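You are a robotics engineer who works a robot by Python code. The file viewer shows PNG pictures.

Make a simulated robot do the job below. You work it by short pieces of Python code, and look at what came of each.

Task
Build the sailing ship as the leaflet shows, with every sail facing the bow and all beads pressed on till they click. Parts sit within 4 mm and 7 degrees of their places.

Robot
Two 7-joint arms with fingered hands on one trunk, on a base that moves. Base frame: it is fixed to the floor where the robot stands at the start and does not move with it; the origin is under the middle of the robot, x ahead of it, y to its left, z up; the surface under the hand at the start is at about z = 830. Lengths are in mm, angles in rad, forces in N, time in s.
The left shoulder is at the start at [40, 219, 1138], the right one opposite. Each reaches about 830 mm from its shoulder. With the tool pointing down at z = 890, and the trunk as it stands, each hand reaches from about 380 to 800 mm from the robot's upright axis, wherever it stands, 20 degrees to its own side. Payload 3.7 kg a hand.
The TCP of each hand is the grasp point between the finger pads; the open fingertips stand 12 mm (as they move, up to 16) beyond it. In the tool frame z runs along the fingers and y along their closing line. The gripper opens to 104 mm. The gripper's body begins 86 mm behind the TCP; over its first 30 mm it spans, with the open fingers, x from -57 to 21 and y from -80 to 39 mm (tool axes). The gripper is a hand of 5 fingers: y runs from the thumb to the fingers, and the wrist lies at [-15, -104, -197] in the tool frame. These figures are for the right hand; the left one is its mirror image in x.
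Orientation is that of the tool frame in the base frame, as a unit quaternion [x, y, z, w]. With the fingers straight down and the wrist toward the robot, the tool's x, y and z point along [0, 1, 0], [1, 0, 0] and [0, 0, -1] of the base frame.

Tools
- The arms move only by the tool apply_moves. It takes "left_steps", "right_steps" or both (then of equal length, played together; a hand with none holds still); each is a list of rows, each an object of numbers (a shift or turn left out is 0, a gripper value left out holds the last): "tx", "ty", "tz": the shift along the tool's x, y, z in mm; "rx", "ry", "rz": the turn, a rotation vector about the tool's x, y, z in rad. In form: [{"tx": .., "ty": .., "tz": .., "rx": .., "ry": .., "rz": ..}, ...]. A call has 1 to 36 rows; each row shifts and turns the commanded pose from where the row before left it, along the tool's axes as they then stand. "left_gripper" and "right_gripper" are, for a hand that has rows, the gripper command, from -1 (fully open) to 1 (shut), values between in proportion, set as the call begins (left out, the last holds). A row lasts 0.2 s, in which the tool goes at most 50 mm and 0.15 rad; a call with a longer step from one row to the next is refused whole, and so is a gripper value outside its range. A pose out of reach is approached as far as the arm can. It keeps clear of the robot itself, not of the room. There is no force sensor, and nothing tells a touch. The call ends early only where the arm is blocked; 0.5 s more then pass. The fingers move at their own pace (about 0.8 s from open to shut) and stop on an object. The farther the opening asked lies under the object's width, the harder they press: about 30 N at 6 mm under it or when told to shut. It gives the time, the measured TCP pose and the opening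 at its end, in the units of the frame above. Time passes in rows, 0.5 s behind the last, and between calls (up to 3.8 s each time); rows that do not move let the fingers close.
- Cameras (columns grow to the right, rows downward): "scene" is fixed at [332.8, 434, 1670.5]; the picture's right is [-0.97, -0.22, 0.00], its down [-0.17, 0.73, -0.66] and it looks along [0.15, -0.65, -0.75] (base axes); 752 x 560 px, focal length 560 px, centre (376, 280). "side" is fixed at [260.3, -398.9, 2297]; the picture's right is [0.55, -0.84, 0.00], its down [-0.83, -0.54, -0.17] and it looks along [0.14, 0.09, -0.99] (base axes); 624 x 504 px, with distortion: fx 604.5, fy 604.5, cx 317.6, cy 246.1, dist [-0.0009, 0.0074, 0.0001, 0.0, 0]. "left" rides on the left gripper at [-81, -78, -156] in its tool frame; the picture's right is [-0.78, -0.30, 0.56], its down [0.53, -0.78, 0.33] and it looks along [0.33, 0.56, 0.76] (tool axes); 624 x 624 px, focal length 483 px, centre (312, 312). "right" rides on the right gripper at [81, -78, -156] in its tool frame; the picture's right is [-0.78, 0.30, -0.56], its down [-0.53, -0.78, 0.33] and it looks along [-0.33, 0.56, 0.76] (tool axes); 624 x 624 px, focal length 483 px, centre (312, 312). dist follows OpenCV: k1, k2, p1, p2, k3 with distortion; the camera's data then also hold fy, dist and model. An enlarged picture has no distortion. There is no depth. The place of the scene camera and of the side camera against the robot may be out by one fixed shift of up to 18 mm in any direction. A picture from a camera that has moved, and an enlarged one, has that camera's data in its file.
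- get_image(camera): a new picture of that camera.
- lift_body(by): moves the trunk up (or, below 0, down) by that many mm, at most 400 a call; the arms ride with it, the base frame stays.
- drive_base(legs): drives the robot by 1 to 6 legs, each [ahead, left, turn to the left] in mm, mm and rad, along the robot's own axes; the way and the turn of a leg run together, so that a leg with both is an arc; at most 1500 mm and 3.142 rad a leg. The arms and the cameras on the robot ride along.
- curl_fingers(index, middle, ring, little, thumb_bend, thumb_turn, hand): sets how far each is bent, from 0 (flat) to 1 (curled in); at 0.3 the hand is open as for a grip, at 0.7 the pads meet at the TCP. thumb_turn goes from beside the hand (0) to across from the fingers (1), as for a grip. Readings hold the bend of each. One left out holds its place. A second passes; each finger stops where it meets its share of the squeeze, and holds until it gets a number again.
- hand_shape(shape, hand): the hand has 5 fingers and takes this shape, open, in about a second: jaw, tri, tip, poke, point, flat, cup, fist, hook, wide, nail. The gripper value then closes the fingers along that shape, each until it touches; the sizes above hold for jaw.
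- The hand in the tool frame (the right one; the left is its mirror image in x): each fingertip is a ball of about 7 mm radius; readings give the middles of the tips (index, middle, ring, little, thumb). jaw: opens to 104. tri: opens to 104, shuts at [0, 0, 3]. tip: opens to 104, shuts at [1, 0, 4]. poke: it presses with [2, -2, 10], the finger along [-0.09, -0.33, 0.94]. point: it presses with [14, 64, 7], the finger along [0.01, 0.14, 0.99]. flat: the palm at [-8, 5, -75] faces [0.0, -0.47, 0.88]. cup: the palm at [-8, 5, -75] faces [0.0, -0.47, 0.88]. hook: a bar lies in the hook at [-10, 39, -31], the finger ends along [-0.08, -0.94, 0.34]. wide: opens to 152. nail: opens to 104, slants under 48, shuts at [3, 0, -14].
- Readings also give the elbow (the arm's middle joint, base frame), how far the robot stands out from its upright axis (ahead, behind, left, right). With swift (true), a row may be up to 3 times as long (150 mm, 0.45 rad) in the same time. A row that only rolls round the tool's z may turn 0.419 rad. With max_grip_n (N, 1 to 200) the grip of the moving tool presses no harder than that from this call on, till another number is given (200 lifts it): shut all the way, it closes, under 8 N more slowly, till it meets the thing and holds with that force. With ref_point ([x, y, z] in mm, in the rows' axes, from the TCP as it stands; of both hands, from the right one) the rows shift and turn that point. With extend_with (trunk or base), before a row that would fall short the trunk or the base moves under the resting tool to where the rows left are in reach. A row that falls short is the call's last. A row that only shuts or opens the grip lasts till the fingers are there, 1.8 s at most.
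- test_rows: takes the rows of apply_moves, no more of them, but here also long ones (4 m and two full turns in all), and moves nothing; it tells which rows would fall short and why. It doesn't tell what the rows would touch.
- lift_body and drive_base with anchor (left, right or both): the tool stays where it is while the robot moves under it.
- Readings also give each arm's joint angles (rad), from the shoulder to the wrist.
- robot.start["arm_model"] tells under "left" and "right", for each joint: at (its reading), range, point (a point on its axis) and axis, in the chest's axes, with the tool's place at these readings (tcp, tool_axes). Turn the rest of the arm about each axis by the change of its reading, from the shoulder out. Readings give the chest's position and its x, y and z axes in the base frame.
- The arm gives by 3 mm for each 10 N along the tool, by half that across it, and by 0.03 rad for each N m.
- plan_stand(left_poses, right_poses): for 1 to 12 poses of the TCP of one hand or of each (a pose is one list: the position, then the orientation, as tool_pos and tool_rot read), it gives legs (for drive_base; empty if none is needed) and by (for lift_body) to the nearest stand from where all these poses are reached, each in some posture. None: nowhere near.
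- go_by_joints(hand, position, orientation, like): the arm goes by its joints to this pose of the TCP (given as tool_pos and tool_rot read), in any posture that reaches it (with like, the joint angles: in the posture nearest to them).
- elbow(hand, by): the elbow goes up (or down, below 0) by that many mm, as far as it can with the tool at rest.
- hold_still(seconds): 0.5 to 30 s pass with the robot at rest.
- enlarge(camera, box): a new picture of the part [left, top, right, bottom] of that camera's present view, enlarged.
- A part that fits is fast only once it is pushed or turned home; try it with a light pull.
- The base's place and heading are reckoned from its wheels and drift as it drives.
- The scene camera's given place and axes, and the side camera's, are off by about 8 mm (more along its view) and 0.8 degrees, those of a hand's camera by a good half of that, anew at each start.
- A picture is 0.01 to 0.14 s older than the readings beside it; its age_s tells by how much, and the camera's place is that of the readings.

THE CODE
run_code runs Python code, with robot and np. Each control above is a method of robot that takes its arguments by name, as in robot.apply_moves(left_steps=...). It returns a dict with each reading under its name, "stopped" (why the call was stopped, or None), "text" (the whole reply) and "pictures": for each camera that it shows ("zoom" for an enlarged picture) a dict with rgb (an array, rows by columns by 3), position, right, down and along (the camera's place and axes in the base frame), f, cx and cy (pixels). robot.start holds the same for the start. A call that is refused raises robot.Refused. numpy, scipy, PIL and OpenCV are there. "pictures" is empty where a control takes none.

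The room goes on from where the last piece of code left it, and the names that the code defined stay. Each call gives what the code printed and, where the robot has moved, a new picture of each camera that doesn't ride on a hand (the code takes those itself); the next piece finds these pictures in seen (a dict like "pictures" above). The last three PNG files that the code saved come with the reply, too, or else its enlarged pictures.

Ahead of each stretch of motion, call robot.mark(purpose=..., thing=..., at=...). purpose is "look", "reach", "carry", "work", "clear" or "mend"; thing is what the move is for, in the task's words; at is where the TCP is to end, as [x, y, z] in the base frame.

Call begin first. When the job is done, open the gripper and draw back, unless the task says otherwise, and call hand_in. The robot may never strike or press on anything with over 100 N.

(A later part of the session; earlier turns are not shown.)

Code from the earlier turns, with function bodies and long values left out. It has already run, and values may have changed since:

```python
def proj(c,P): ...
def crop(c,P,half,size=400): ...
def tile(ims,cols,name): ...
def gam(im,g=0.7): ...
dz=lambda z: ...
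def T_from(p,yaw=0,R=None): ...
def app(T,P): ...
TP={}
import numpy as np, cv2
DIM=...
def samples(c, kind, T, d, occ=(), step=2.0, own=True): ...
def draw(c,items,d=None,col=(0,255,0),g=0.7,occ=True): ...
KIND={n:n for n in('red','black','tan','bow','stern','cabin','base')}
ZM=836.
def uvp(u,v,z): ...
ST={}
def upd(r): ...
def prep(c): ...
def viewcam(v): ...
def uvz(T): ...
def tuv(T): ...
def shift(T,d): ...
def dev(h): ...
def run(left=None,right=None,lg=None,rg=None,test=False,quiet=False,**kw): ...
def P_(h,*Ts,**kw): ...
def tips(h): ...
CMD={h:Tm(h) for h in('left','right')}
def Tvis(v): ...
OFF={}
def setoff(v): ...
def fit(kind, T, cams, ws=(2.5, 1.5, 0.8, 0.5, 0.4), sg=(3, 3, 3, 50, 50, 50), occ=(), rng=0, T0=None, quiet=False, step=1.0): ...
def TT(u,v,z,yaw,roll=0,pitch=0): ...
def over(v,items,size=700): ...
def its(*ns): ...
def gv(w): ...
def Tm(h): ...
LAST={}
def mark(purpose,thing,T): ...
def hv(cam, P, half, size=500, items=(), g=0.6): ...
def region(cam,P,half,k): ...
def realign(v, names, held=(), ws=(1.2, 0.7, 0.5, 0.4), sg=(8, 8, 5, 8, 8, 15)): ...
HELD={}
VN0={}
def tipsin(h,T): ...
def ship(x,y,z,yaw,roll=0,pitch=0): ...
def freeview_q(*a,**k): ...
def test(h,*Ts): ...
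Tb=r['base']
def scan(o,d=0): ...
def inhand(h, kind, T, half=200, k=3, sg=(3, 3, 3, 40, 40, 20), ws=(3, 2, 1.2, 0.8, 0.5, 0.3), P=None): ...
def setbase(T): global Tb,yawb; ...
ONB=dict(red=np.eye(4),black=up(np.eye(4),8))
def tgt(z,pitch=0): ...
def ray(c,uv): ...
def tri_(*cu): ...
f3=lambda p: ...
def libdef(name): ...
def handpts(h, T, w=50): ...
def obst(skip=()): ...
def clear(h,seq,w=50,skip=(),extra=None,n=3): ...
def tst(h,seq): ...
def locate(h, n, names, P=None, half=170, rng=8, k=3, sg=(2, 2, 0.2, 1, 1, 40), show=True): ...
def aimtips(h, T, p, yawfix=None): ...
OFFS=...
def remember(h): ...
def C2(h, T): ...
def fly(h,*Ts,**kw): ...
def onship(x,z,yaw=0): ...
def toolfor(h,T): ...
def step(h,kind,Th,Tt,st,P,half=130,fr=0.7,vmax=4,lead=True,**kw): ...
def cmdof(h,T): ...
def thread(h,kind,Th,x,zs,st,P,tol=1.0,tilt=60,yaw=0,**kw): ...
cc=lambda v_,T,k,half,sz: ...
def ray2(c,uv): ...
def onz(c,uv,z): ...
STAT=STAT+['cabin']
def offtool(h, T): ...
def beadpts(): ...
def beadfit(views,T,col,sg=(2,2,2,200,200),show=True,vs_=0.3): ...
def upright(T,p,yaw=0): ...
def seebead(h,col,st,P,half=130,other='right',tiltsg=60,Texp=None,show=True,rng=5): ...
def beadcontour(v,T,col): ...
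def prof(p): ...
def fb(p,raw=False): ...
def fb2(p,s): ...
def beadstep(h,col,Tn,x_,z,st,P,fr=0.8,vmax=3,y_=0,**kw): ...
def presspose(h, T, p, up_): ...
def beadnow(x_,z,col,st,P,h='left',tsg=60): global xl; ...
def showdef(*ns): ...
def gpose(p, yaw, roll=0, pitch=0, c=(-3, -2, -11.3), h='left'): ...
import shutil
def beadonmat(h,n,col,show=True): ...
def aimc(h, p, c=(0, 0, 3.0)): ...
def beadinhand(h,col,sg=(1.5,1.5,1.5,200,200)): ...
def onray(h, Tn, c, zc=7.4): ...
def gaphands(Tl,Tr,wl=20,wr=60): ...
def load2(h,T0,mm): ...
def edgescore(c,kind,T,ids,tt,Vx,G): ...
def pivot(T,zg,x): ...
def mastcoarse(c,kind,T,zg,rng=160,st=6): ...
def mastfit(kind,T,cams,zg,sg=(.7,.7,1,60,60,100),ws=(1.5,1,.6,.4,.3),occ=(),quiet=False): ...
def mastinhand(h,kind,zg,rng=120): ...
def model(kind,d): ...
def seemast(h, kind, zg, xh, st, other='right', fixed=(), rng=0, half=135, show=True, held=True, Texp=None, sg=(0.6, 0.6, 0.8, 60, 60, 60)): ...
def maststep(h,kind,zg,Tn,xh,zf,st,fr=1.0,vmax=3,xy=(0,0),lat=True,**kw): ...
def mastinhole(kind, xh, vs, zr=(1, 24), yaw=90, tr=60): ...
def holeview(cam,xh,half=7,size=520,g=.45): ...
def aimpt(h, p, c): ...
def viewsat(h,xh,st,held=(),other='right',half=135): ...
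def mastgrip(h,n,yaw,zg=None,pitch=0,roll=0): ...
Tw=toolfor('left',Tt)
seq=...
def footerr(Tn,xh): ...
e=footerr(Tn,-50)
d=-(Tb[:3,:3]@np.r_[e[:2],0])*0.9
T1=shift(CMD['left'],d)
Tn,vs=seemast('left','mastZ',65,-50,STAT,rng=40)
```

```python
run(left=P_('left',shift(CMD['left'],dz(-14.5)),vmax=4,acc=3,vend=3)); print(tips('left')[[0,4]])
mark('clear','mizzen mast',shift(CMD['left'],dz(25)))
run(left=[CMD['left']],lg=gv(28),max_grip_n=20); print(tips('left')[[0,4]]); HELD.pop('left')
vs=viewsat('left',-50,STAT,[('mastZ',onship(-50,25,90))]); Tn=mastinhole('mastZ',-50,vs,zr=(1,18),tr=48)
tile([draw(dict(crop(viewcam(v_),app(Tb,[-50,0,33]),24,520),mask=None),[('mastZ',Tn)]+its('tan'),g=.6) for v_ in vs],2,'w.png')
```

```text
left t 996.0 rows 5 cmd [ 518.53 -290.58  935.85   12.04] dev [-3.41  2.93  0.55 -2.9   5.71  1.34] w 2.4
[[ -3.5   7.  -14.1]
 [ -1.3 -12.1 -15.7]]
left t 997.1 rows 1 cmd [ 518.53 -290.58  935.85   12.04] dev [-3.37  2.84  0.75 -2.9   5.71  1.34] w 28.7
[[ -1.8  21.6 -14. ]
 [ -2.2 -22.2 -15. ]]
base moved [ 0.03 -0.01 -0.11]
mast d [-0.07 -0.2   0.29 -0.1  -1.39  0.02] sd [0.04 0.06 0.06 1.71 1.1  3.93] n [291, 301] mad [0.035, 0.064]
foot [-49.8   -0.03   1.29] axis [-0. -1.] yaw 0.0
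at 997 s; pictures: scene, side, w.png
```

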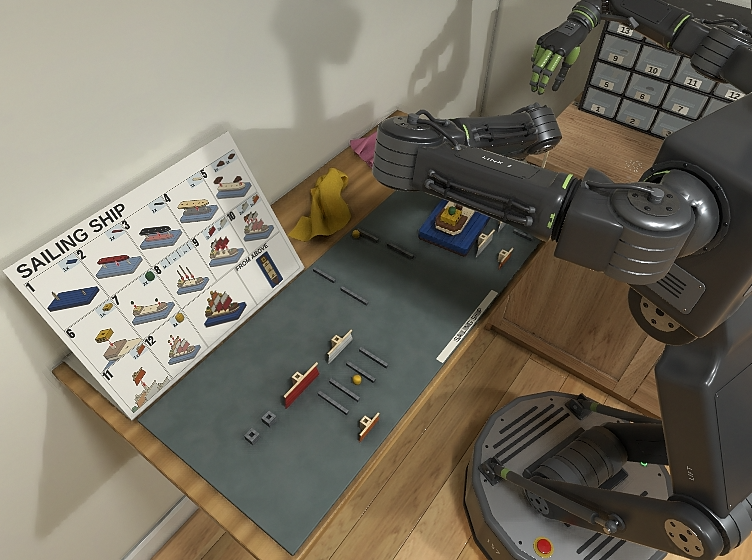

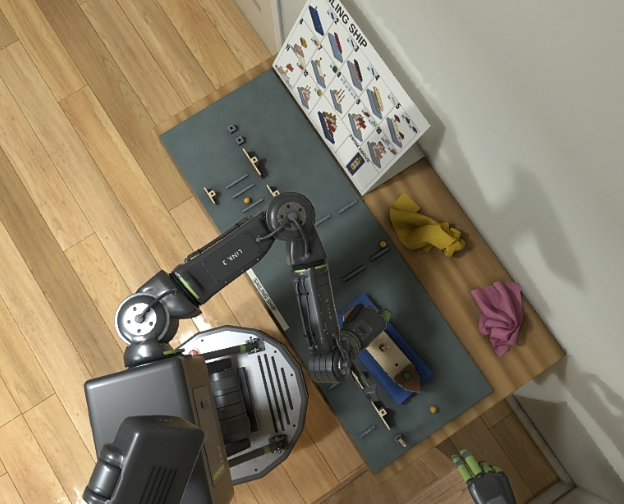

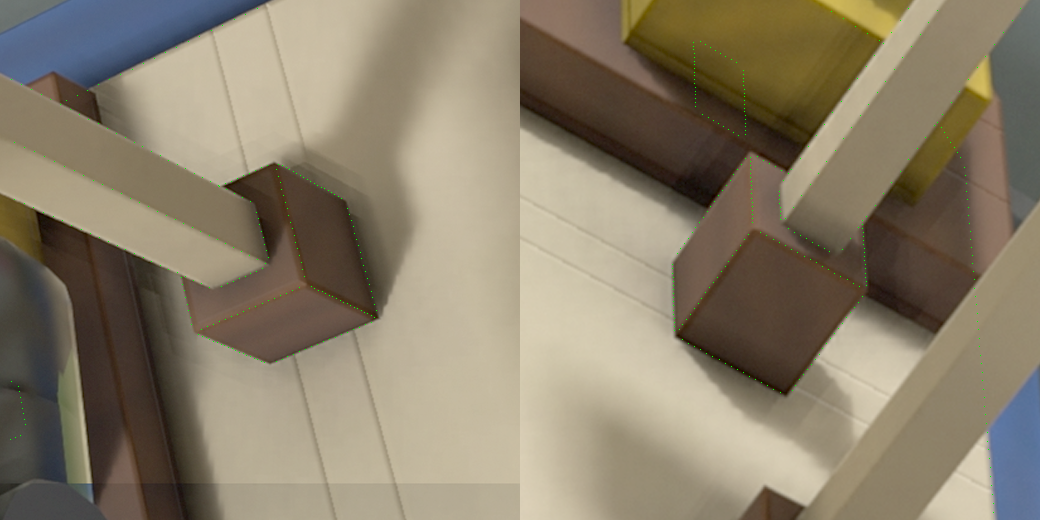

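```python
ONB['mB']=np.linalg.inv(Tb)@Tn; setbase(Tb)
CS=(-3.0,-1.8,-14.3)
def sailgrip(h,n,roll=0,pitch=-3,xg=-1.5,dzg=5.5):
    T=TP[n]; H=DIM['h'+KIND[n][4]]; return gpose(app(T,[xg,0,H-dzg]),uvz(T)[3]+90-360,roll,pitch,c=CS,h=h)
for r in(5,-5):
    T=sailgrip('left','sRL',r); print(r,tuv(T),f3(T[:3,2]*100))
TgS=sailgrip('left','sRL',-5)
T0_=Tvis(LAST['left'])
seqL=fly('left',shift(T0_,dz(42)),TT(585,-215,990,5,0,-4),TT(612,-80,985,-25,0,-4),TT(585,80,955,-65,-3,-3),shift(TgS,dz(62)),shift(TgS,dz(26)),rnd=16,acc=9,vend=6)
tst('left',seqL); clear('left',seqL[1:],w=28,n=4)
print([(tuv(a).round(0).tolist(),f3(b[:3,3]-a[:3,3]).tolist()) for a,b in OFFS['right']],f3(OFF['right'][1][:3,3]-OFF['right'][0][:3,3]),dev('right'))
for yaw in(0,90):
    TgF=mastgrip('right','mF',yaw,pitch=-4)
    seqR=fly('right',shift(TgF,uvp(10,-15,62)),shift(TgF,dz(45)),shift(TgF,dz(28)),rnd=12,acc=9,vend=6); print(tuv(TgF)); tst('right',seqR); clear('right',seqR,w=78)
    test('right',C2('right',TgF),C2('right',shift(TgF,dz(70))),C2('right',TT(530,-396,1010,7,0,-4)),C2('right',TT(530,-396,950,7,0,-4)))
```

```text
5 [526.03 204.36 857.9  -90.56] [  8.7  -5.3 -99.5]
-5 [523.56 204.37 857.38 -90.04] [ -8.7  -5.2 -99.5]
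22 every row is in reach
left 
clear [((0.3, 20, 1), 'sRL'), ((1.7, 0, 1), 'mB'), ((30.3, 20, 2), 'sWL'), ((34.6, 0, 1), 'mA')]
[] [-1.9  2.  -1.9] [-0.16  0.11  2.55  3.25  3.76  3.49]
[ 442.66 -539.69  927.29   -0.68]
17 every row is in reach
right 
clear [((24.5, 16, 8), 'mF'), ((81.0, 16, 1), 'sRR'), ((86.8, 16, 0), 'bow')]
every row is in reach
right 
[ 442.46 -532.    927.29   89.32]
9 every row is in reach
right 
clear [((24.3, 8, 1), 'mF'), ((73.2, 8, 0), 'sRR'), ((86.2, 8, 0), 'bow')]
every row is in reach
right
at 997 s; pictures: scene, side
```

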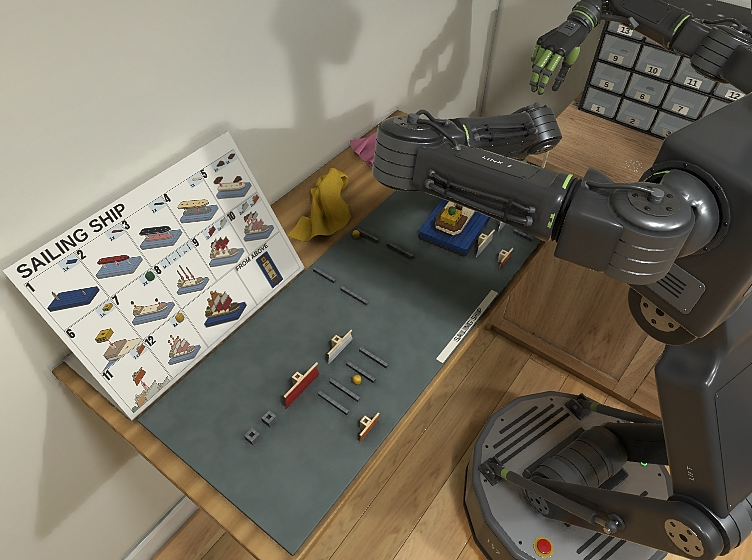

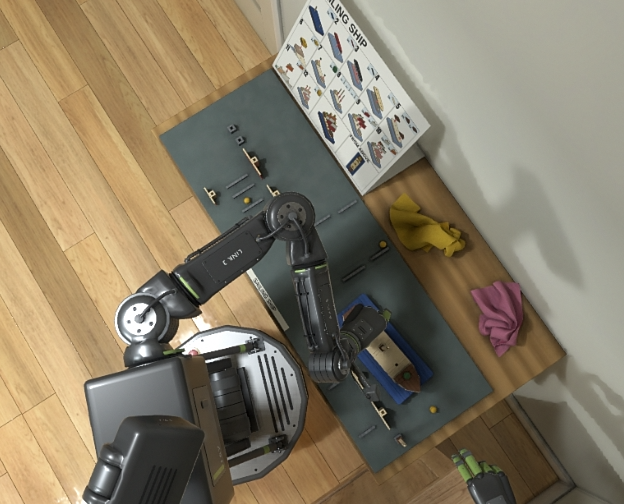

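```python
TgF=mastgrip('right','mF',0,pitch=-4)
mark('reach','fore mast',TgF)
upd(robot.hand_shape(shape='nail',hand='right'))
mark('clear','mizzen mast',shift(T0_,dz(40)))
run(left=[shift(CMD['left'],dz(z)) for z in(7,20,33,40)],right=[CMD['right']],rg=gv(78),max_grip_n=30); print(tips('right'))
seqL=fly('left',TT(585,-215,990,5,0,-4),TT(612,-80,985,-25,0,-4),TT(585,80,955,-65,-3,-3),shift(TgS,dz(62)),shift(TgS,dz(26)),rnd=20,acc=12,vend=6)
seqR=fly('right',shift(TgF,uvp(12,-20,72)),shift(TgF,dz(52)),shift(TgF,dz(30)),rnd=10,acc=9,vend=6,n=len(seqL))
tst('left',seqL); tst('right',seqR); clear('left',seqL,w=28); clear('right',seqR,w=24); print('gap',min(gaphands(a,b,28,40) for a,b in zip(seqL,seqR)))
mark('reach','fore mast',TgF)
run(left=seqL,right=seqR,rg=gv(24)); print(tips('right'),ST['right_joint angles'])
NF=['mF','kmF','sRR','base','tan','bow','sW2','yR']
x=locate('right','mF',NF,P=app(TP['mF'],[0,0,30.]),half=230,sg=(.5,.5,.2,8,8,30)); remember('right'); shutil.copy('w.png','w2.png')
NS=['sRL','sWL','kmB','kmA','yL']
x=locate('left','sRL',['sRL','sWL','yL'],P=app(TP['sRL'],[0,0,20.]),half=170,sg=(1,1,.1,1,1,20)); remember('left')
```

```text
left t 1000.0 rows 4 cmd [ 518.53 -290.58  975.85   12.04] dev [-2.45  2.48  1.45 -2.9   5.71  1.34] w 29.9
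right t 1000.0 rows 4 cmd [ 505.09 -636.22 1010.05   78.6 ] dev [-0.29  0.16  2.75  3.25  3.76  3.49] w 81.1
[[  0.3  46.5   3.8]
 [ -9.2  -2.5 -46.9]
 [-24.5  -7.  -54.9]
 [-36.1  -7.3 -61.2]
 [  0.  -47.8   2.8]]
21 every row is in reach
left 
21 every row is in reach
right 
clear [((0.3, 20, 1), 'sRL'), ((6.6, 0, 1), 'mB'), ((30.3, 20, 2), 'sWL')]
clear [((2.1, 20, 1), 'mF'), ((77.5, 20, 1), 'sRR'), ((95.9, 20, 0), 'bow')]
gap 186.2
left t 1005.3 rows 21 cmd [529.45 201.78 884.22 -90.56] dev [-6.29  1.17  1.68 -2.75  6.43 10.7 ] w 29.9
right t 1005.3 rows 21 cmd [ 440.73 -537.7   955.37   -0.92] dev [-0.38  0.21  2.93 -2.81  2.68  7.08] w 24.5
[[  2.3  20.4 -14.3]
 [ -9.2  -2.5 -46.9]
 [-25.2  -6.8 -55.1]
 [-35.8  -8.1 -61.3]
 [  1.7 -20.5 -14.7]] [1.208, 0.958, -1.353, 2.171, 0.778, -1.173, 0.967]
  right vn [ 1.57 -1.52  1.41  0.34  0.41 -2.47] n 899 mad 0.052
mF shift [ 0.01 -0.06  0.02 -1.52]
tool [ 442.48 -537.55  959.13   -0.49] tips in mF [[23.1, 0.9, 114.4], [-17.7, 0.1, 111.9]]
  left vn [-0.09  1.32  0.33 -1.44  0.15 -0.44] n 510 mad 0.038
sRL shift [ 0.01 -0.03  0.   -0.3 ]
tool [524.58 205.19 884.77 -89.94] tips in sRL [[-3.9, 22.6, 62.6], [-3.2, -22.3, 62.1]]
at 1005 s; pictures: scene, side, w2.png, w.png
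```

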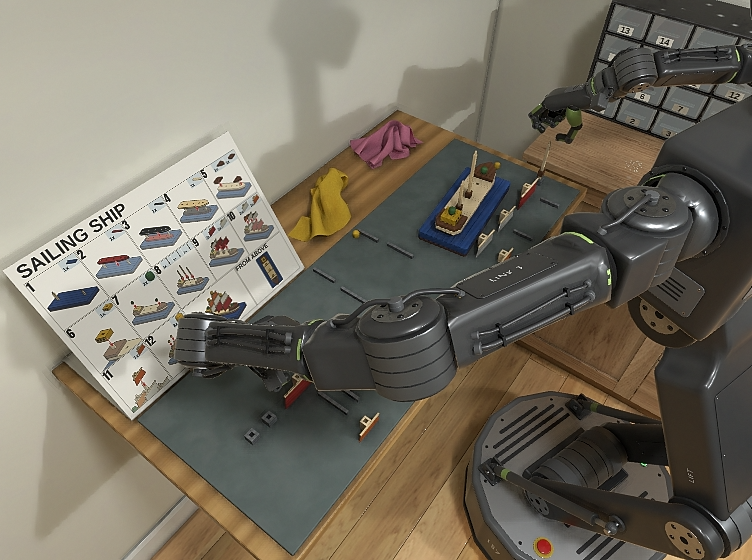

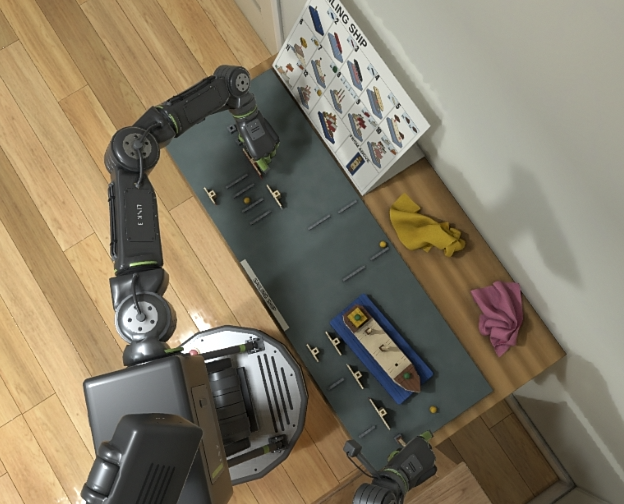

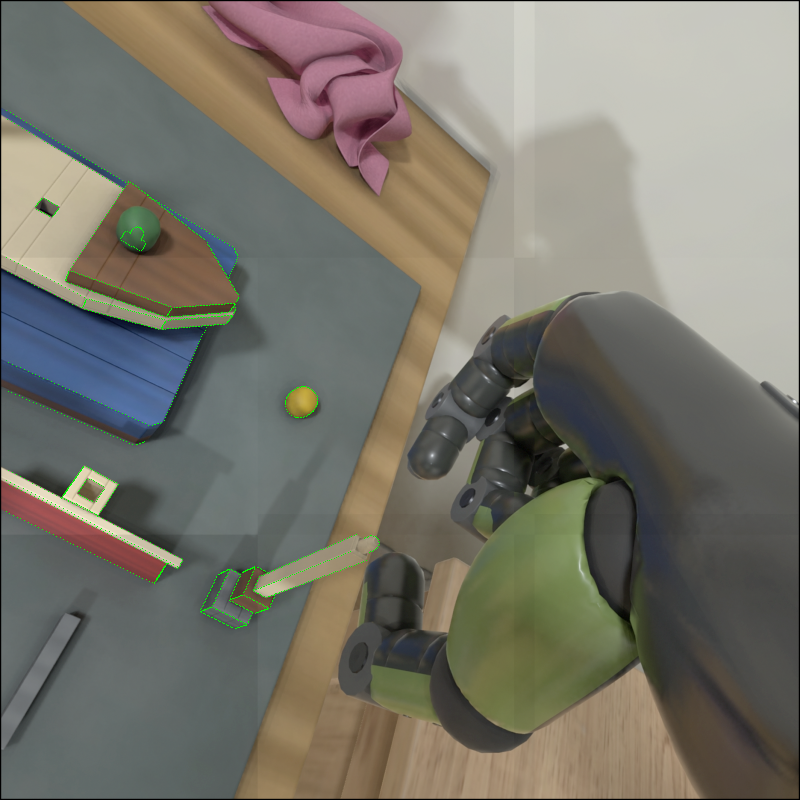

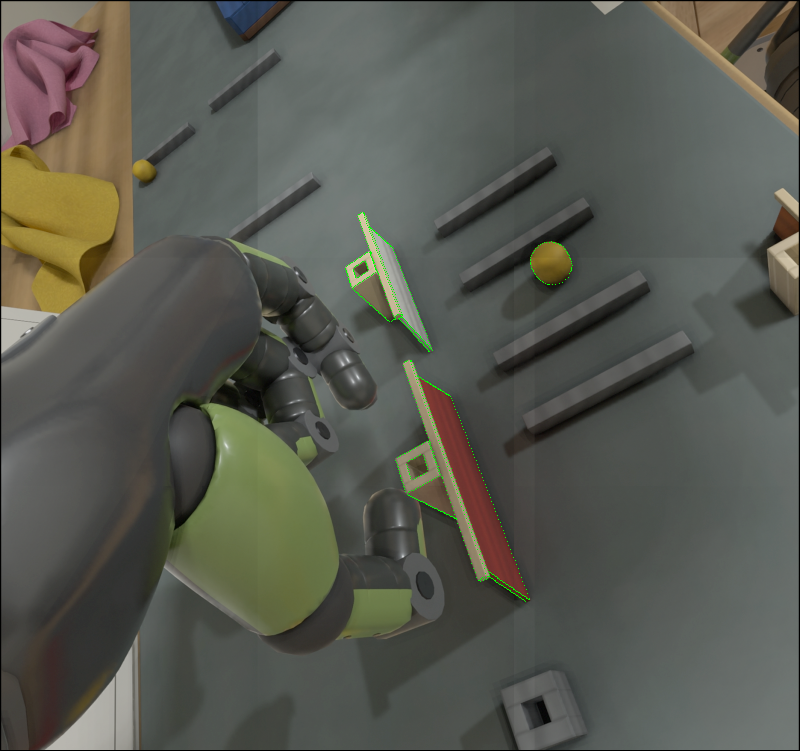

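```python
CMR=(-2.9,-2.4,-14.4)
TgR=aimpt('right',app(TP['mF'],[0,0,81.]),CMR); TgL=aimpt('left',app(TP['sRL'],[-1.7,0,34.5]),CS)
run(left=P_('left',shift(TgL,dz(20)),TgL,vmax=8,acc=5,vend=3,rnd=3,n=7),right=P_('right',shift(TgR,dz(22)),TgR,vmax=8,acc=5,vend=3,rnd=3,n=7))
x=locate('right','mF',NF,P=app(TP['mF'],[0,0,30.]),half=230,rng=3,sg=(.5,.5,.2,8,8,30),show=False)
print('shaft in tool',app(np.linalg.inv(Tvis(x)),app(TP['mF'],[0,0,81.])).round(2))
x=locate('left','sRL',['sRL','sWL','yL'],P=app(TP['sRL'],[0,0,20.]),half=170,rng=3,sg=(1,1,.1,1,1,20),show=False)
print('sleeve in tool',app(np.linalg.inv(Tvis(x)),app(TP['sRL'],[-1.7,0,34.5])).round(2))
tile([hv('right',app(TP['mF'],[0,0,81.]),30,600,its('mF')),hv('left',app(TP['sRL'],[0,0,34.]),36,600,its('sRL'))],2,'w.png')
```

```text
left t 1007.0 rows 7 cmd [528.61 201.01 856.84 -90.56] dev [-7.03  1.57 -0.64 -1.19  8.78 10.57] w 29.9
right t 1007.0 rows 7 cmd [ 440.31 -539.12  923.5    -0.92] dev [ 0.05 -1.42  2.6  -2.81  2.68  7.08] w 24.5
  right vn [ 0.88 -1.69  0.66  0.46 -1.44 -1.96] n 876 mad 0.052
mF shift [-0.    0.02  0.01  2.35]
tool [ 442.11 -539.86  926.89   -0.52] tips in mF [[22.8, -1.5, 82.1], [-18.0, -2.1, 79.7]]
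shaft in tool [  3.79  -2.46 -14.79]
  left vn [ 0.88  0.14 -0.27 -2.68 -1.59  0.09] n 478 mad 0.041
sRL shift [ 0.01 -0.03  0.   -0.05]
tool [523.67 204.44 856.91 -89.95] tips in sRL [[-3.0, 23.4, 34.8], [-2.3, -21.5, 34.3]]
sleeve in tool [ -3.    -1.78 -14.79]
at 1007 s; pictures: scene, side, w.png
```

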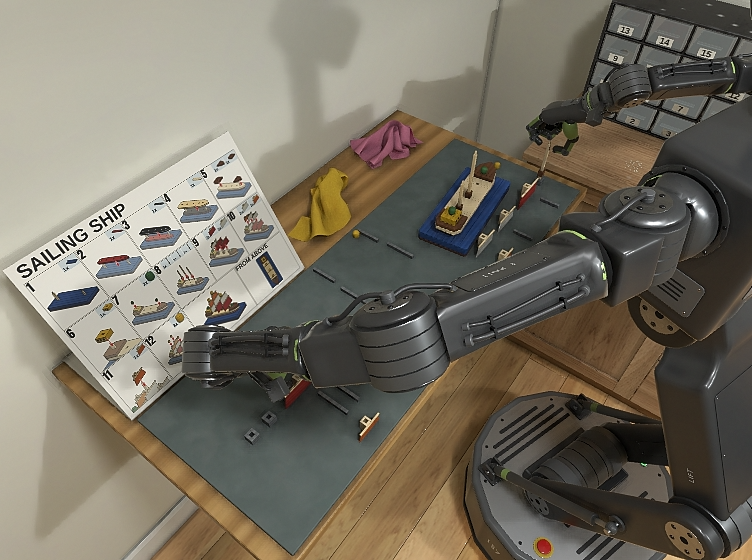

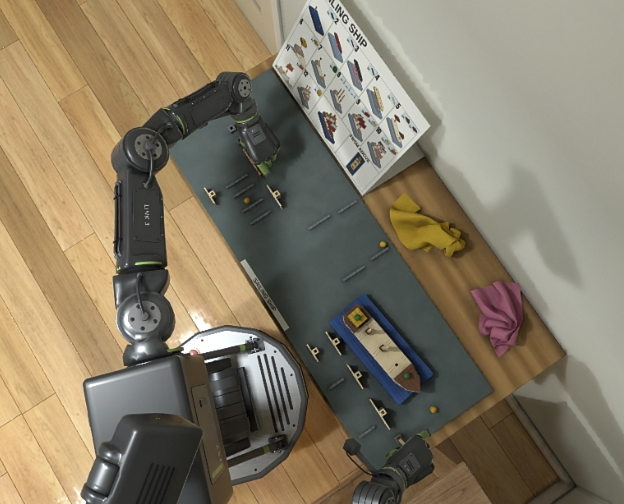

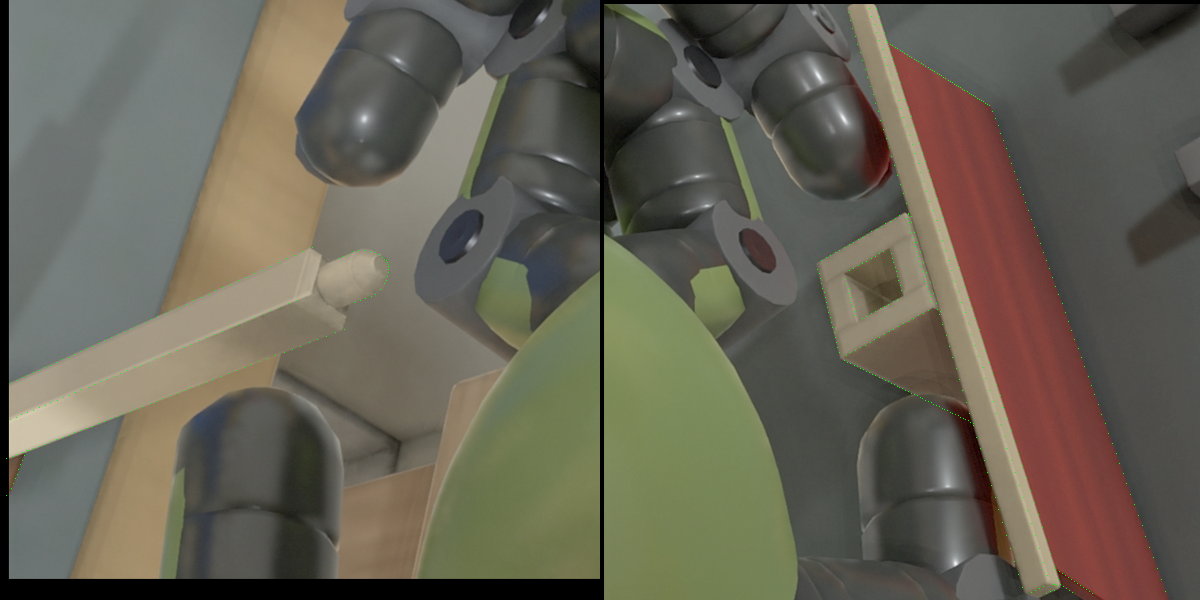

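```python
run(left=[CMD['left']]*2,right=[CMD['right']]*2,lg=1,rg=1,max_grip_n=3); print(tips('left')[[0,4]],tips('right')[[0,4]])
Tp=TP.pop('mF'); HELD['right']=np.linalg.inv(Tvis(LAST['right']))@Tp
Tq=TP.pop('sRL'); HELD['left']=np.linalg.inv(Tvis(LAST['left']))@Tq
mark('carry','fore mast',ship(50,0,92,90))
run(left=[shift(CMD['left'],dz(z)) for z in(3,8,15,21,25)],right=[shift(CMD['right'],dz(z)) for z in(4,10,18,26,32)]); print(tips('left')[[0,4]],tips('right')[[0,4]])
x,Tn=mastinhand('right','mastF',81,rng=180)
def sailinhand(h,kind,rng=120,quiet=False):
    H=DIM['h'+kind[4]]; zg=H-5.5
    Te=Tm(h)@HELD[h]; x=region(h,app(Te,[3,0,H*0.6]),DIM['yl'+kind[4]]*0.62+8,6); x['vn']=np.zeros(6); c=viewcam(x); Te=Tvis(x)@HELD[h]
    if rng:
        prep(c); ids,tt,Vx=samples(c,kind,Te,DIM,occ=(),step=1.5); ppm=c['f']/((Te[:3,3]-c['position'])@c['along'])
        f=cv2.GaussianBlur(c['_f'],(0,0),max(0.6*ppm,1)); G=(cv2.Sobel(f,cv2.CV_32F,1,0),cv2.Sobel(f,cv2.CV_32F,0,1)); g=np.arange(-rng,rng+1,20)
        cand=[pivot(Te,zg,np.array([0,y,0,a,b,w],float)) for y in(-1,0,1) for a in g for b in g for w in g[::2]]; Te=max(cand,key=lambda T:edgescore(c,kind,T,ids,tt,Vx,G))
    Tn=mastfit(kind,Te,[c],zg,sg=(1,1,1,60,60,60),ws=(2,1.5,1,.6,.4,.3),quiet=quiet); HELD[h]=np.linalg.inv(Tvis(x))@Tn
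    if not quiet: print('axis',f3(Tn[:3,2]*1000),'yaw',uvz(Tn)[3].round(1),'tips in sail',app(np.linalg.inv(HELD[h]),tips(h))[[0,4]].round(1).tolist())
    return x,Tn
y,Ts=sailinhand('left','sailR')
tile([draw(dict(crop(viewcam(x),app(Tn,[0,0,z]),24,500),mask=None),[('mastF',Tn)],g=.6) for z in(81,-3)]+[over(y,[('sailR',Ts)],500)],3,'w.png')
```

```text
left t 1009.3 rows 2 cmd [528.61 201.01 856.84 -90.56] dev [-7.02  1.8  -0.24 -1.19  8.78 10.57] w 7.8
right t 1009.3 rows 2 cmd [ 440.31 -539.12  923.5    -0.92] dev [-0.08 -1.36  2.7  -2.81  2.68  7.08] w 0.4
[[ -2.5  10.  -12.6]
 [ -2.8 -13.2 -14.9]] [[  4.8   3.5 -13.9]
 [  3.  -12.5 -15.2]]
left t 1010.8 rows 5 cmd [528.61 201.01 881.84 -90.56] dev [-6.61  1.86  1.16  1.1   7.15  8.56] w 7.7
right t 1010.8 rows 5 cmd [ 440.31 -539.12  955.5    -0.92] dev [-1.48 -0.66  1.4  -2.81  2.68  7.08] w 0.4
[[ -2.5  10.  -12.6]
 [ -2.8 -13.2 -14.9]] [[  4.8   3.5 -13.9]
 [  3.  -12.5 -15.2]]
mast d [ -0.22   0.24   0.75  -0.88   0.79 100.3 ] sd [0.29 0.27 0.48 2.24 2.18 8.18] n [322] mad [0.024]
axis [ 26.7 -12.5 999.6] yaw 5.0 tips in mast [[6.3, 0.1, 79.9], [-9.9, -0.1, 79.7]]
mast d [-0.03  0.33 -0.34  2.83 12.74 -5.56] sd [0.11 0.14 0.28 2.55 1.18 1.15] n [358] mad [0.025]
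axis [-13.  -17.4 999.8] yaw 179.3 tips in sail [[-2.1, 10.6, 33.4], [-1.7, -12.7, 34.1]]
at 1011 s; pictures: scene, side, w.png
```

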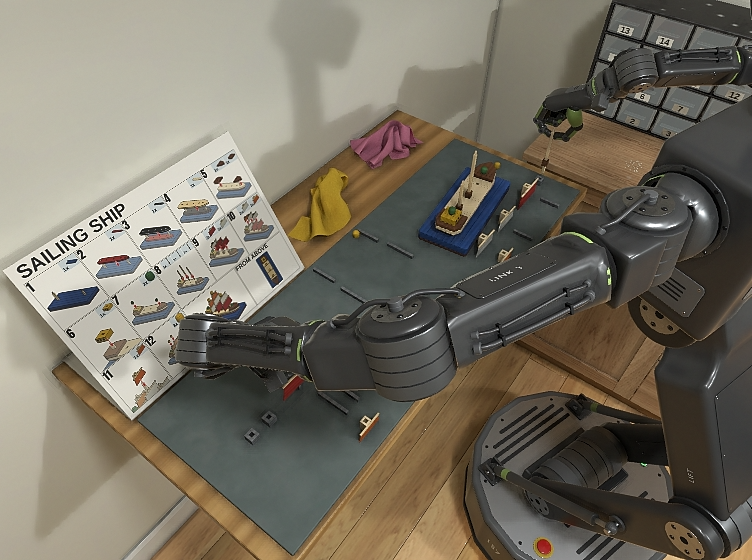

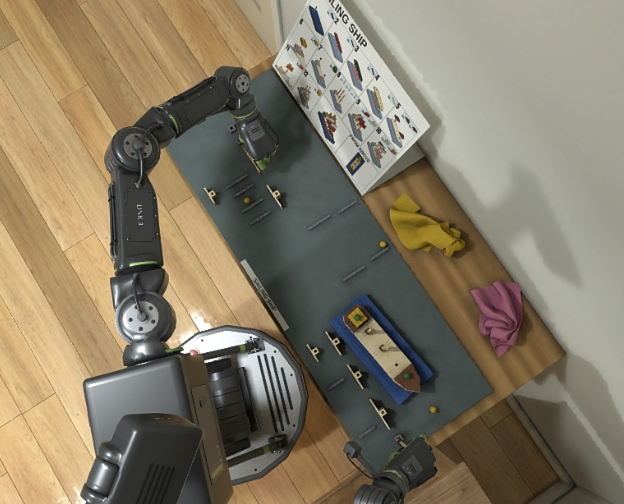

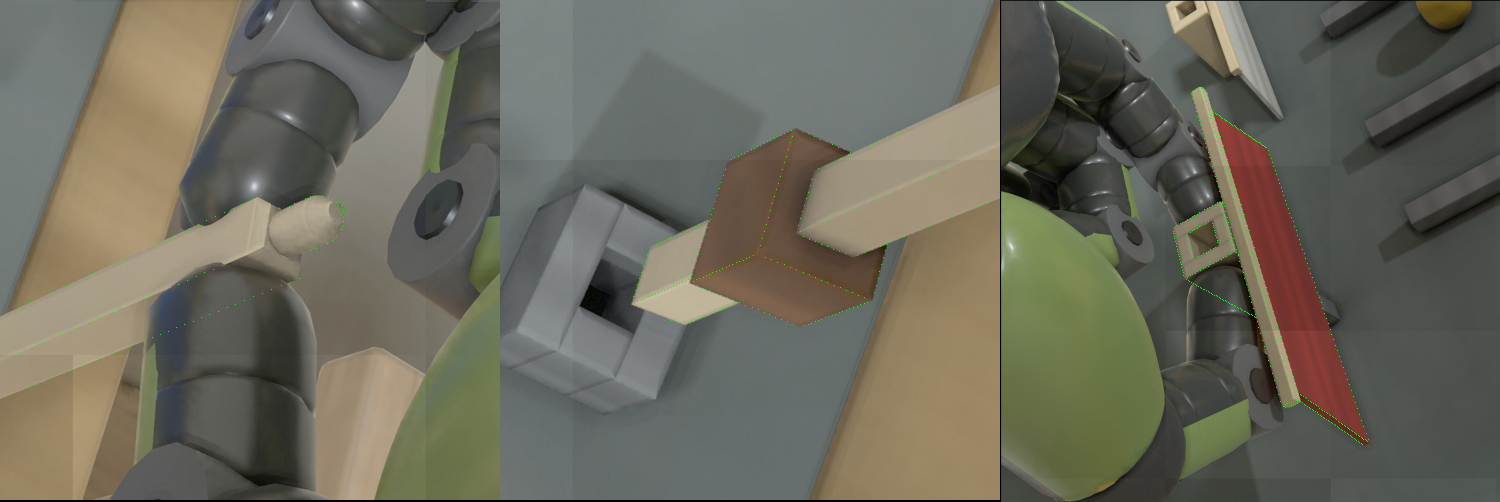

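```python
Tt=onship(50,29+23,90); Tw=toolfor('right',Tt); print(tuv(Tw))
seq=fly('right',shift(Tvis(x),uvp(3,3,32)),shift(Tw,uvp(-55,-45,32)),shift(Tw,uvp(-8,-4,22)),Tw,rnd=12,acc=8,vend=4,vmax=30)
tst('right',seq); ex=[np.r_[app(HELD['right'],[0,0,z]),r] for z,r in((-19,5),(-8,5),(7,10),(25,5),(45,5))]; clear('right',seq,w=6,extra=ex,n=6)
mark('carry','fore mast',shift(Tw,dz(-26)))
run(right=seq); print(tips('right')[[0,4]])
Tn,vs=seemast('right','mastF',81,50,STAT,other=None,fixed=('scene',),rng=150); remember('right')
```

```text
[ 531.33 -396.1   979.1     1.12]
13 every row is in reach
right 
clear [((0.2, 12, 21), 'tan'), ((8.2, 12, 21), 'black'), ((14.0, 11, 21), 'bow'), ((15.3, 8, 21), 'gL'), ((16.2, 12, 21), 'red'), ((20.1, 0, 21), 'kmF')]
right t 1013.7 rows 13 cmd [ 529.57 -396.25  975.34    0.68] dev [ 0.08 -0.57  2.86 -0.09  3.9  -1.42] w 0.0
[[  5.2   2.7 -15. ]
 [  1.5  -9.8 -15.9]]
mast d [   1.35    0.47   -0.89   -8.19   16.82 -101.53] sd [0.14 0.28 0.19 3.45 2.16 7.54] n [68, 82] mad [0.12, 0.284]
base moved [ 0.14 -0.01 -0.58] foot [66.89  6.67 29.58] axis [-176.  -51.] yaw -4.7 t 1013.7
at 1014 s; pictures: scene, side, w.png
```

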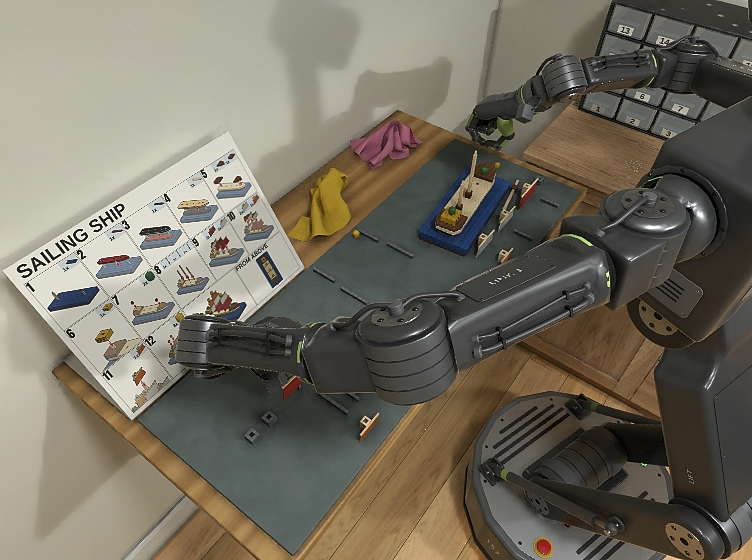

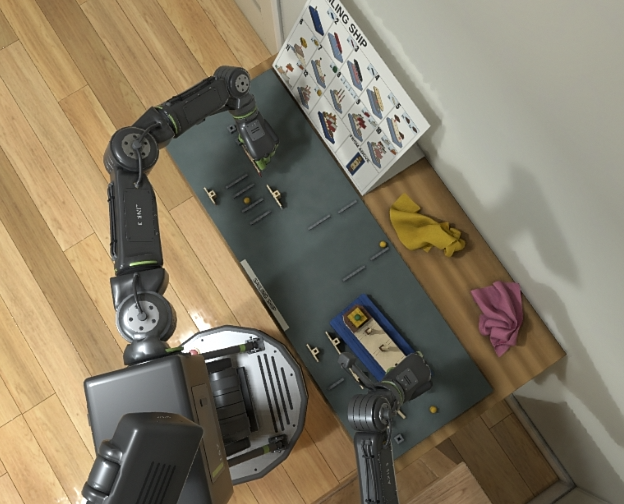

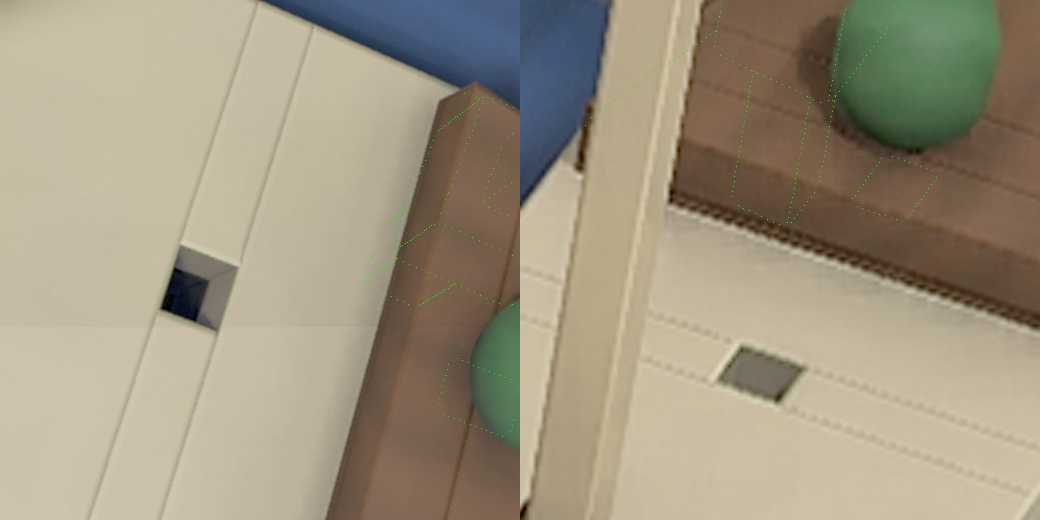

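```python
HELD.pop('right',None)
P=uvp(455,-420,860)
x=freeview_q('right',uvp(480,-400,860),260,4,['base','tan','bow','black','stern','cabin'],rng=4); LAST['right']=x; setoff(x)
tile([over(x,its('base','sRR','sW2','sW1'),800),hv('scene',P,110,800,its('sRR','sW2','sW1'))],2,'w.png')
tile([hv('side',P,130,800,its('sRR','sW2','sW1'))],1,'w2.png')
```

```text
at 1014 s; pictures: w.png, w2.png
```

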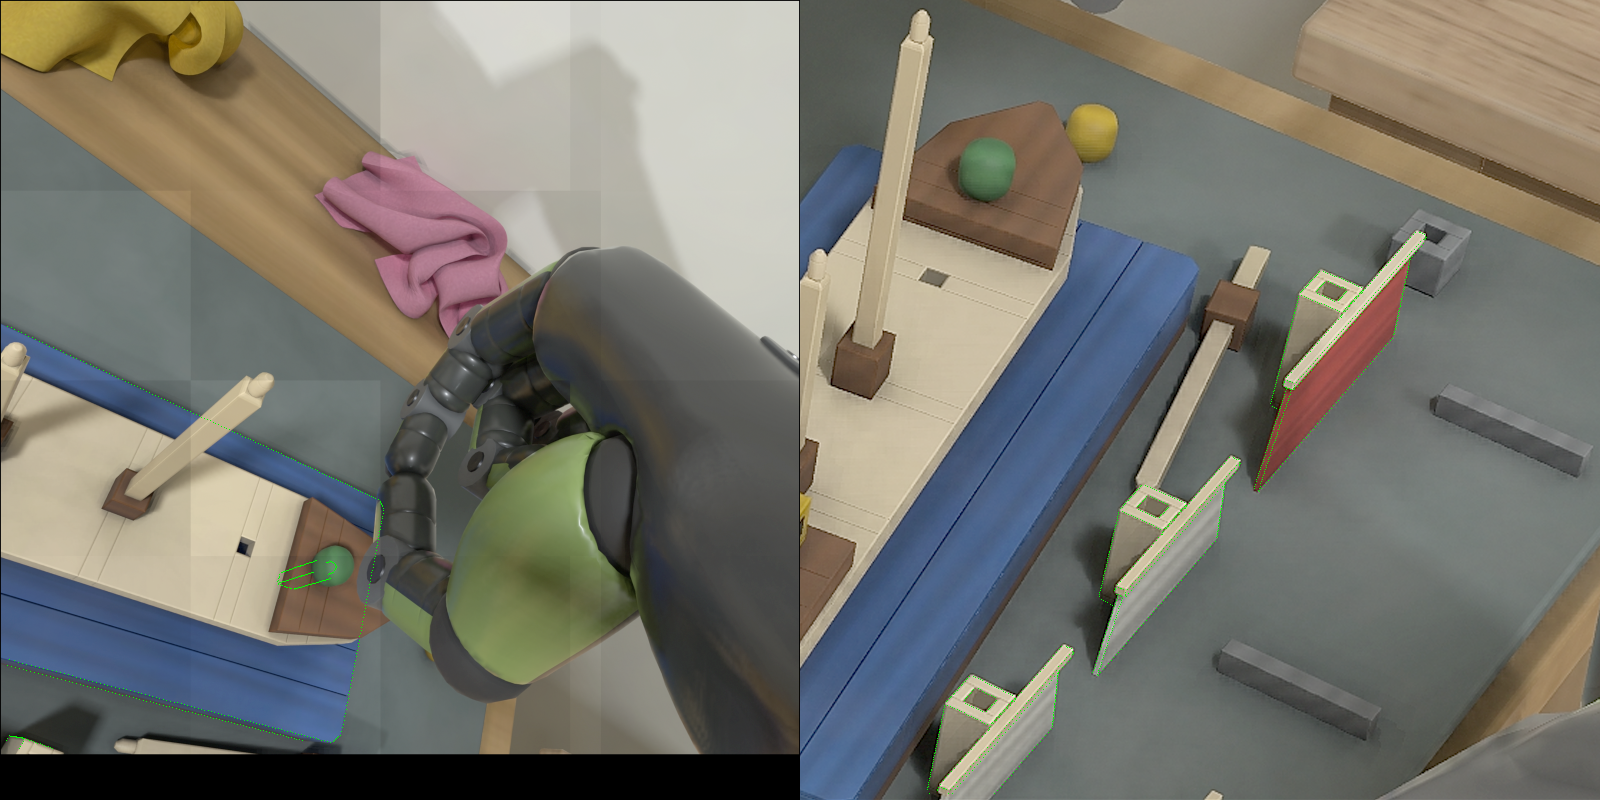

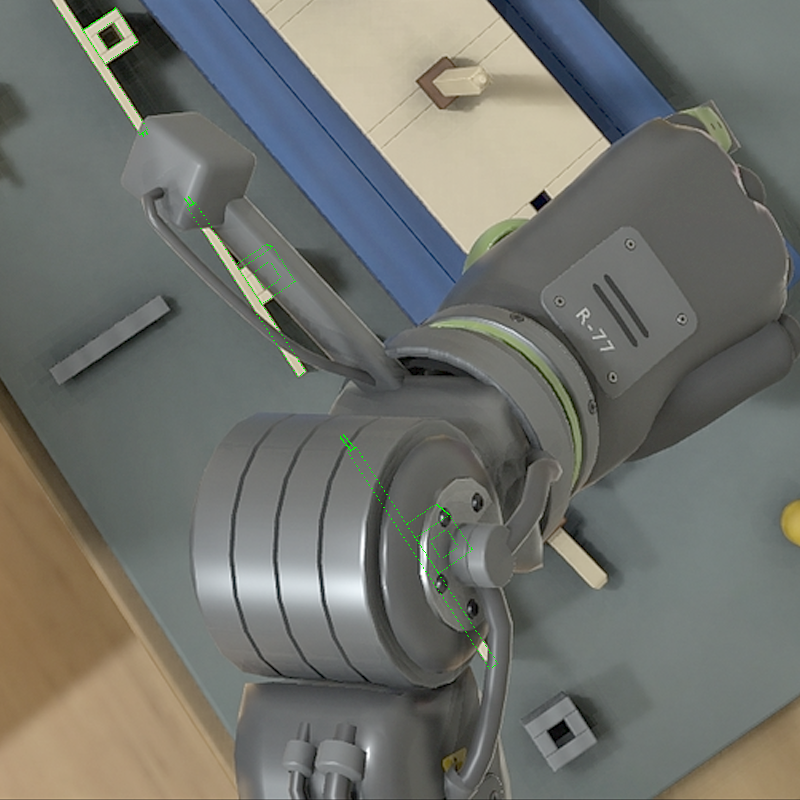

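```python
vsF=[]
for c in('scene','side'):
    y=region(c,uvp(480,-450,850),160,6); y['vn']=VN0[c].copy()
    realign(y,['base','tan','bow','sRR','sW2','sW1','kmF','yR'] if c=='scene' else ['base','tan','sW1','kmF','yR','sO2'],sg=(.5,.5,.5,.5,.5,.5)); vsF.append(y)
cS=crop(viewcam(vsF[0]),uvp(455,-420,860),110,800)
pf=onz(cS,(1258-800,252),ZM+9); pt=onz(cS,(1147-800,483),ZM+6); print(f3(pf),f3(pt))
d=pt-pf; d[2]=0; d/=np.linalg.norm(d); zax=d*np.cos(0.04)+dz(-np.sin(0.04)); xax=np.cross(zax,[0,0,1.]); xax/=np.linalg.norm(xax); yax=np.cross(zax,xax)
T=T_from(pf+d*22,R=np.c_[xax,yax,zax]); T[2,3]=ZM+6.5
Tl=fit('mastF',T,[viewcam(vsF[0]),viewcam(LAST['right']),viewcam(vsF[1])],ws=(2.5,1.5,1,.6,.4),sg=(3,.3,3,10,40,10),occ=its('sW2','sRR','base'))
for z in(-23,0,14,50,70,94): print(z,f3(app(Tl,[0,0,z])),'on base',app(np.linalg.inv(Tb)@Tl,[0,0,z]).round(1))
tile([draw(dict(crop(viewcam(vsF[0]),app(Tl,[0,0,35.]),60,700),mask=None),[('mastF',Tl)],g=.6)],1,'w.png')
for p in((1000,20),(1600,268),(1100,20),(1330,95)): print('edge',f3(onz(cS,(p[0]-800,p[1]),ZM)))
for p in((1437,400),(1585,455),(1222,655),(1375,720)): print('bar',f3(onz(cS,(p[0]-800,p[1]),ZM+5)))
```

```text
scene vn [-0.15 -0.09 -0.27 -0.24  0.01  0.47] n 1428 mad 0.09
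  side vn [-0.18  0.04  0.09  0.16 -0.01  0.43] n 513 mad 0.103
[ 477.5 -504.6  846.3] [ 457.  -399.3  843.3]
fit mastF d [ -0.23   0.23  -0.78  -0.6    6.81 -11.73] sd [0.04 0.18 0.12 5.24 0.65 5.75] n [275, 68, 102] mad [0.131, 0.029, 0.103]
-23 [ 477.4 -506.4  844.5] on base [158.  -62.7 -16.7]
0 [ 473.2 -483.9  843.6] on base [135.1 -64.2 -17.6]
14 [ 470.6 -470.1  843. ] on base [121.1 -65.2 -18.2]
50 [ 464.  -434.8  841.6] on base [ 85.3 -67.7 -19.7]
70 [ 460.3 -415.1  840.8] on base [ 65.3 -69.  -20.5]
94 [ 455.9 -391.5  839.8] on base [ 41.4 -70.7 -21.5]
edge [ 596.9 -569.5  837.3]
edge [ 398.  -569.6  837.3]
edge [ 572.3 -588.2  837.3]
edge [ 498.3 -596.9  837.3]
bar [ 408.6 -480.9  842.3]
bar [ 365.5 -484.4  842.3]
bar [ 409.  -351.4  842.3]
bar [ 365.4 -353.5  842.3]
at 1014 s; pictures: w.png
```

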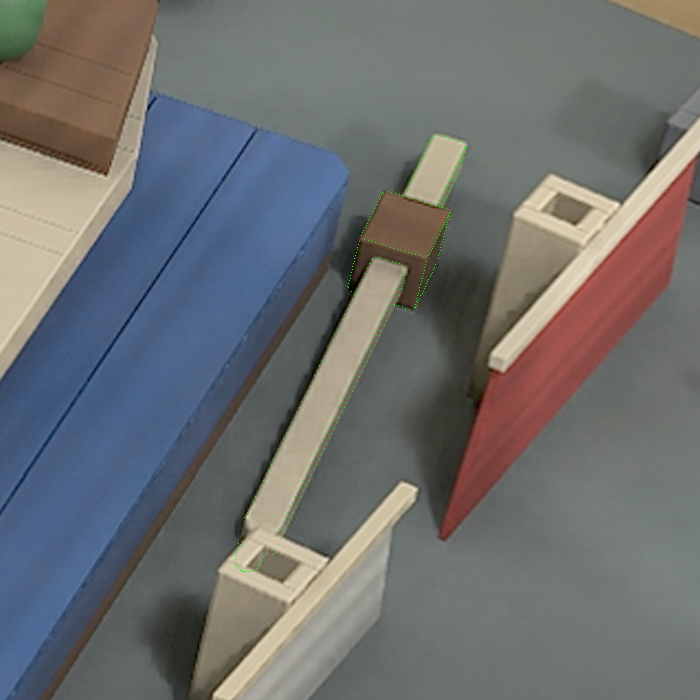

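```python
def planeimg(v,T,ax0,ax1,r0,r1,off,ppm=6,grid=10):
    c=viewcam(v); a=np.arange(r0[0],r0[1],1/ppm); b=np.arange(r1[0],r1[1],1/ppm); A,B=np.meshgrid(a,b); P=np.zeros(A.shape+(3,)); P[...,ax0]=A; P[...,ax1]=B; P[...,3-ax0-ax1]=off
    q=proj(c,app(T,P.reshape(-1,3))).reshape(A.shape+(2,)).astype(np.float32); im=gam(cv2.remap(c['rgb'],q[...,0],q[...,1],cv2.INTER_LINEAR),.6).copy()
    for g in range(int(np.ceil(r0[0]/grid))*grid,r0[1],grid):
        for k in range(int(np.ceil(r1[0]/grid))*grid,r1[1],grid): cv2.circle(im,(int((g-r0[0])*ppm),int((k-r1[0])*ppm)),1,(255,255,0) if g%50 and k%50 else (255,0,0),-1)
        if g%20==0: cv2.putText(im,str(g),(int((g-r0[0])*ppm)-8,12),0,.4,(0,0,255),1)
    for k in range(int(np.ceil(r1[0]/20))*20,r1[1],20): cv2.putText(im,str(k),(2,int((k-r1[0])*ppm)+4),0,.4,(0,0,255),1)
    return im
Tr=Tvis(LAST['right']); y=region('scene',app(Tr,[0,0,-50.]),110,6); y['vn']=VN0['scene'].copy()
im1=planeimg(y,Tr,1,2,(-80,70),(-130,10),2)
im2=planeimg(LAST['right'],Tr,1,2,(-80,70),(-130,10),2)
y2=region('side',app(Tr,[0,0,-50.]),130,6); y2['vn']=VN0['side'].copy()
tile([im1,im2],2,'w.png'); print(f3(Tr[:3,:3].T@(np.array(viewcam(y)['position'])-Tr[:3,3])), Tr[:3,:3].T@(np.array(viewcam(y)['position'])-Tr[:3,3]))
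```

```text
[ 962.9   75.  -741.4] [ 912.99 -315.15 -741.39]
at 1014 s; pictures: w.png
```

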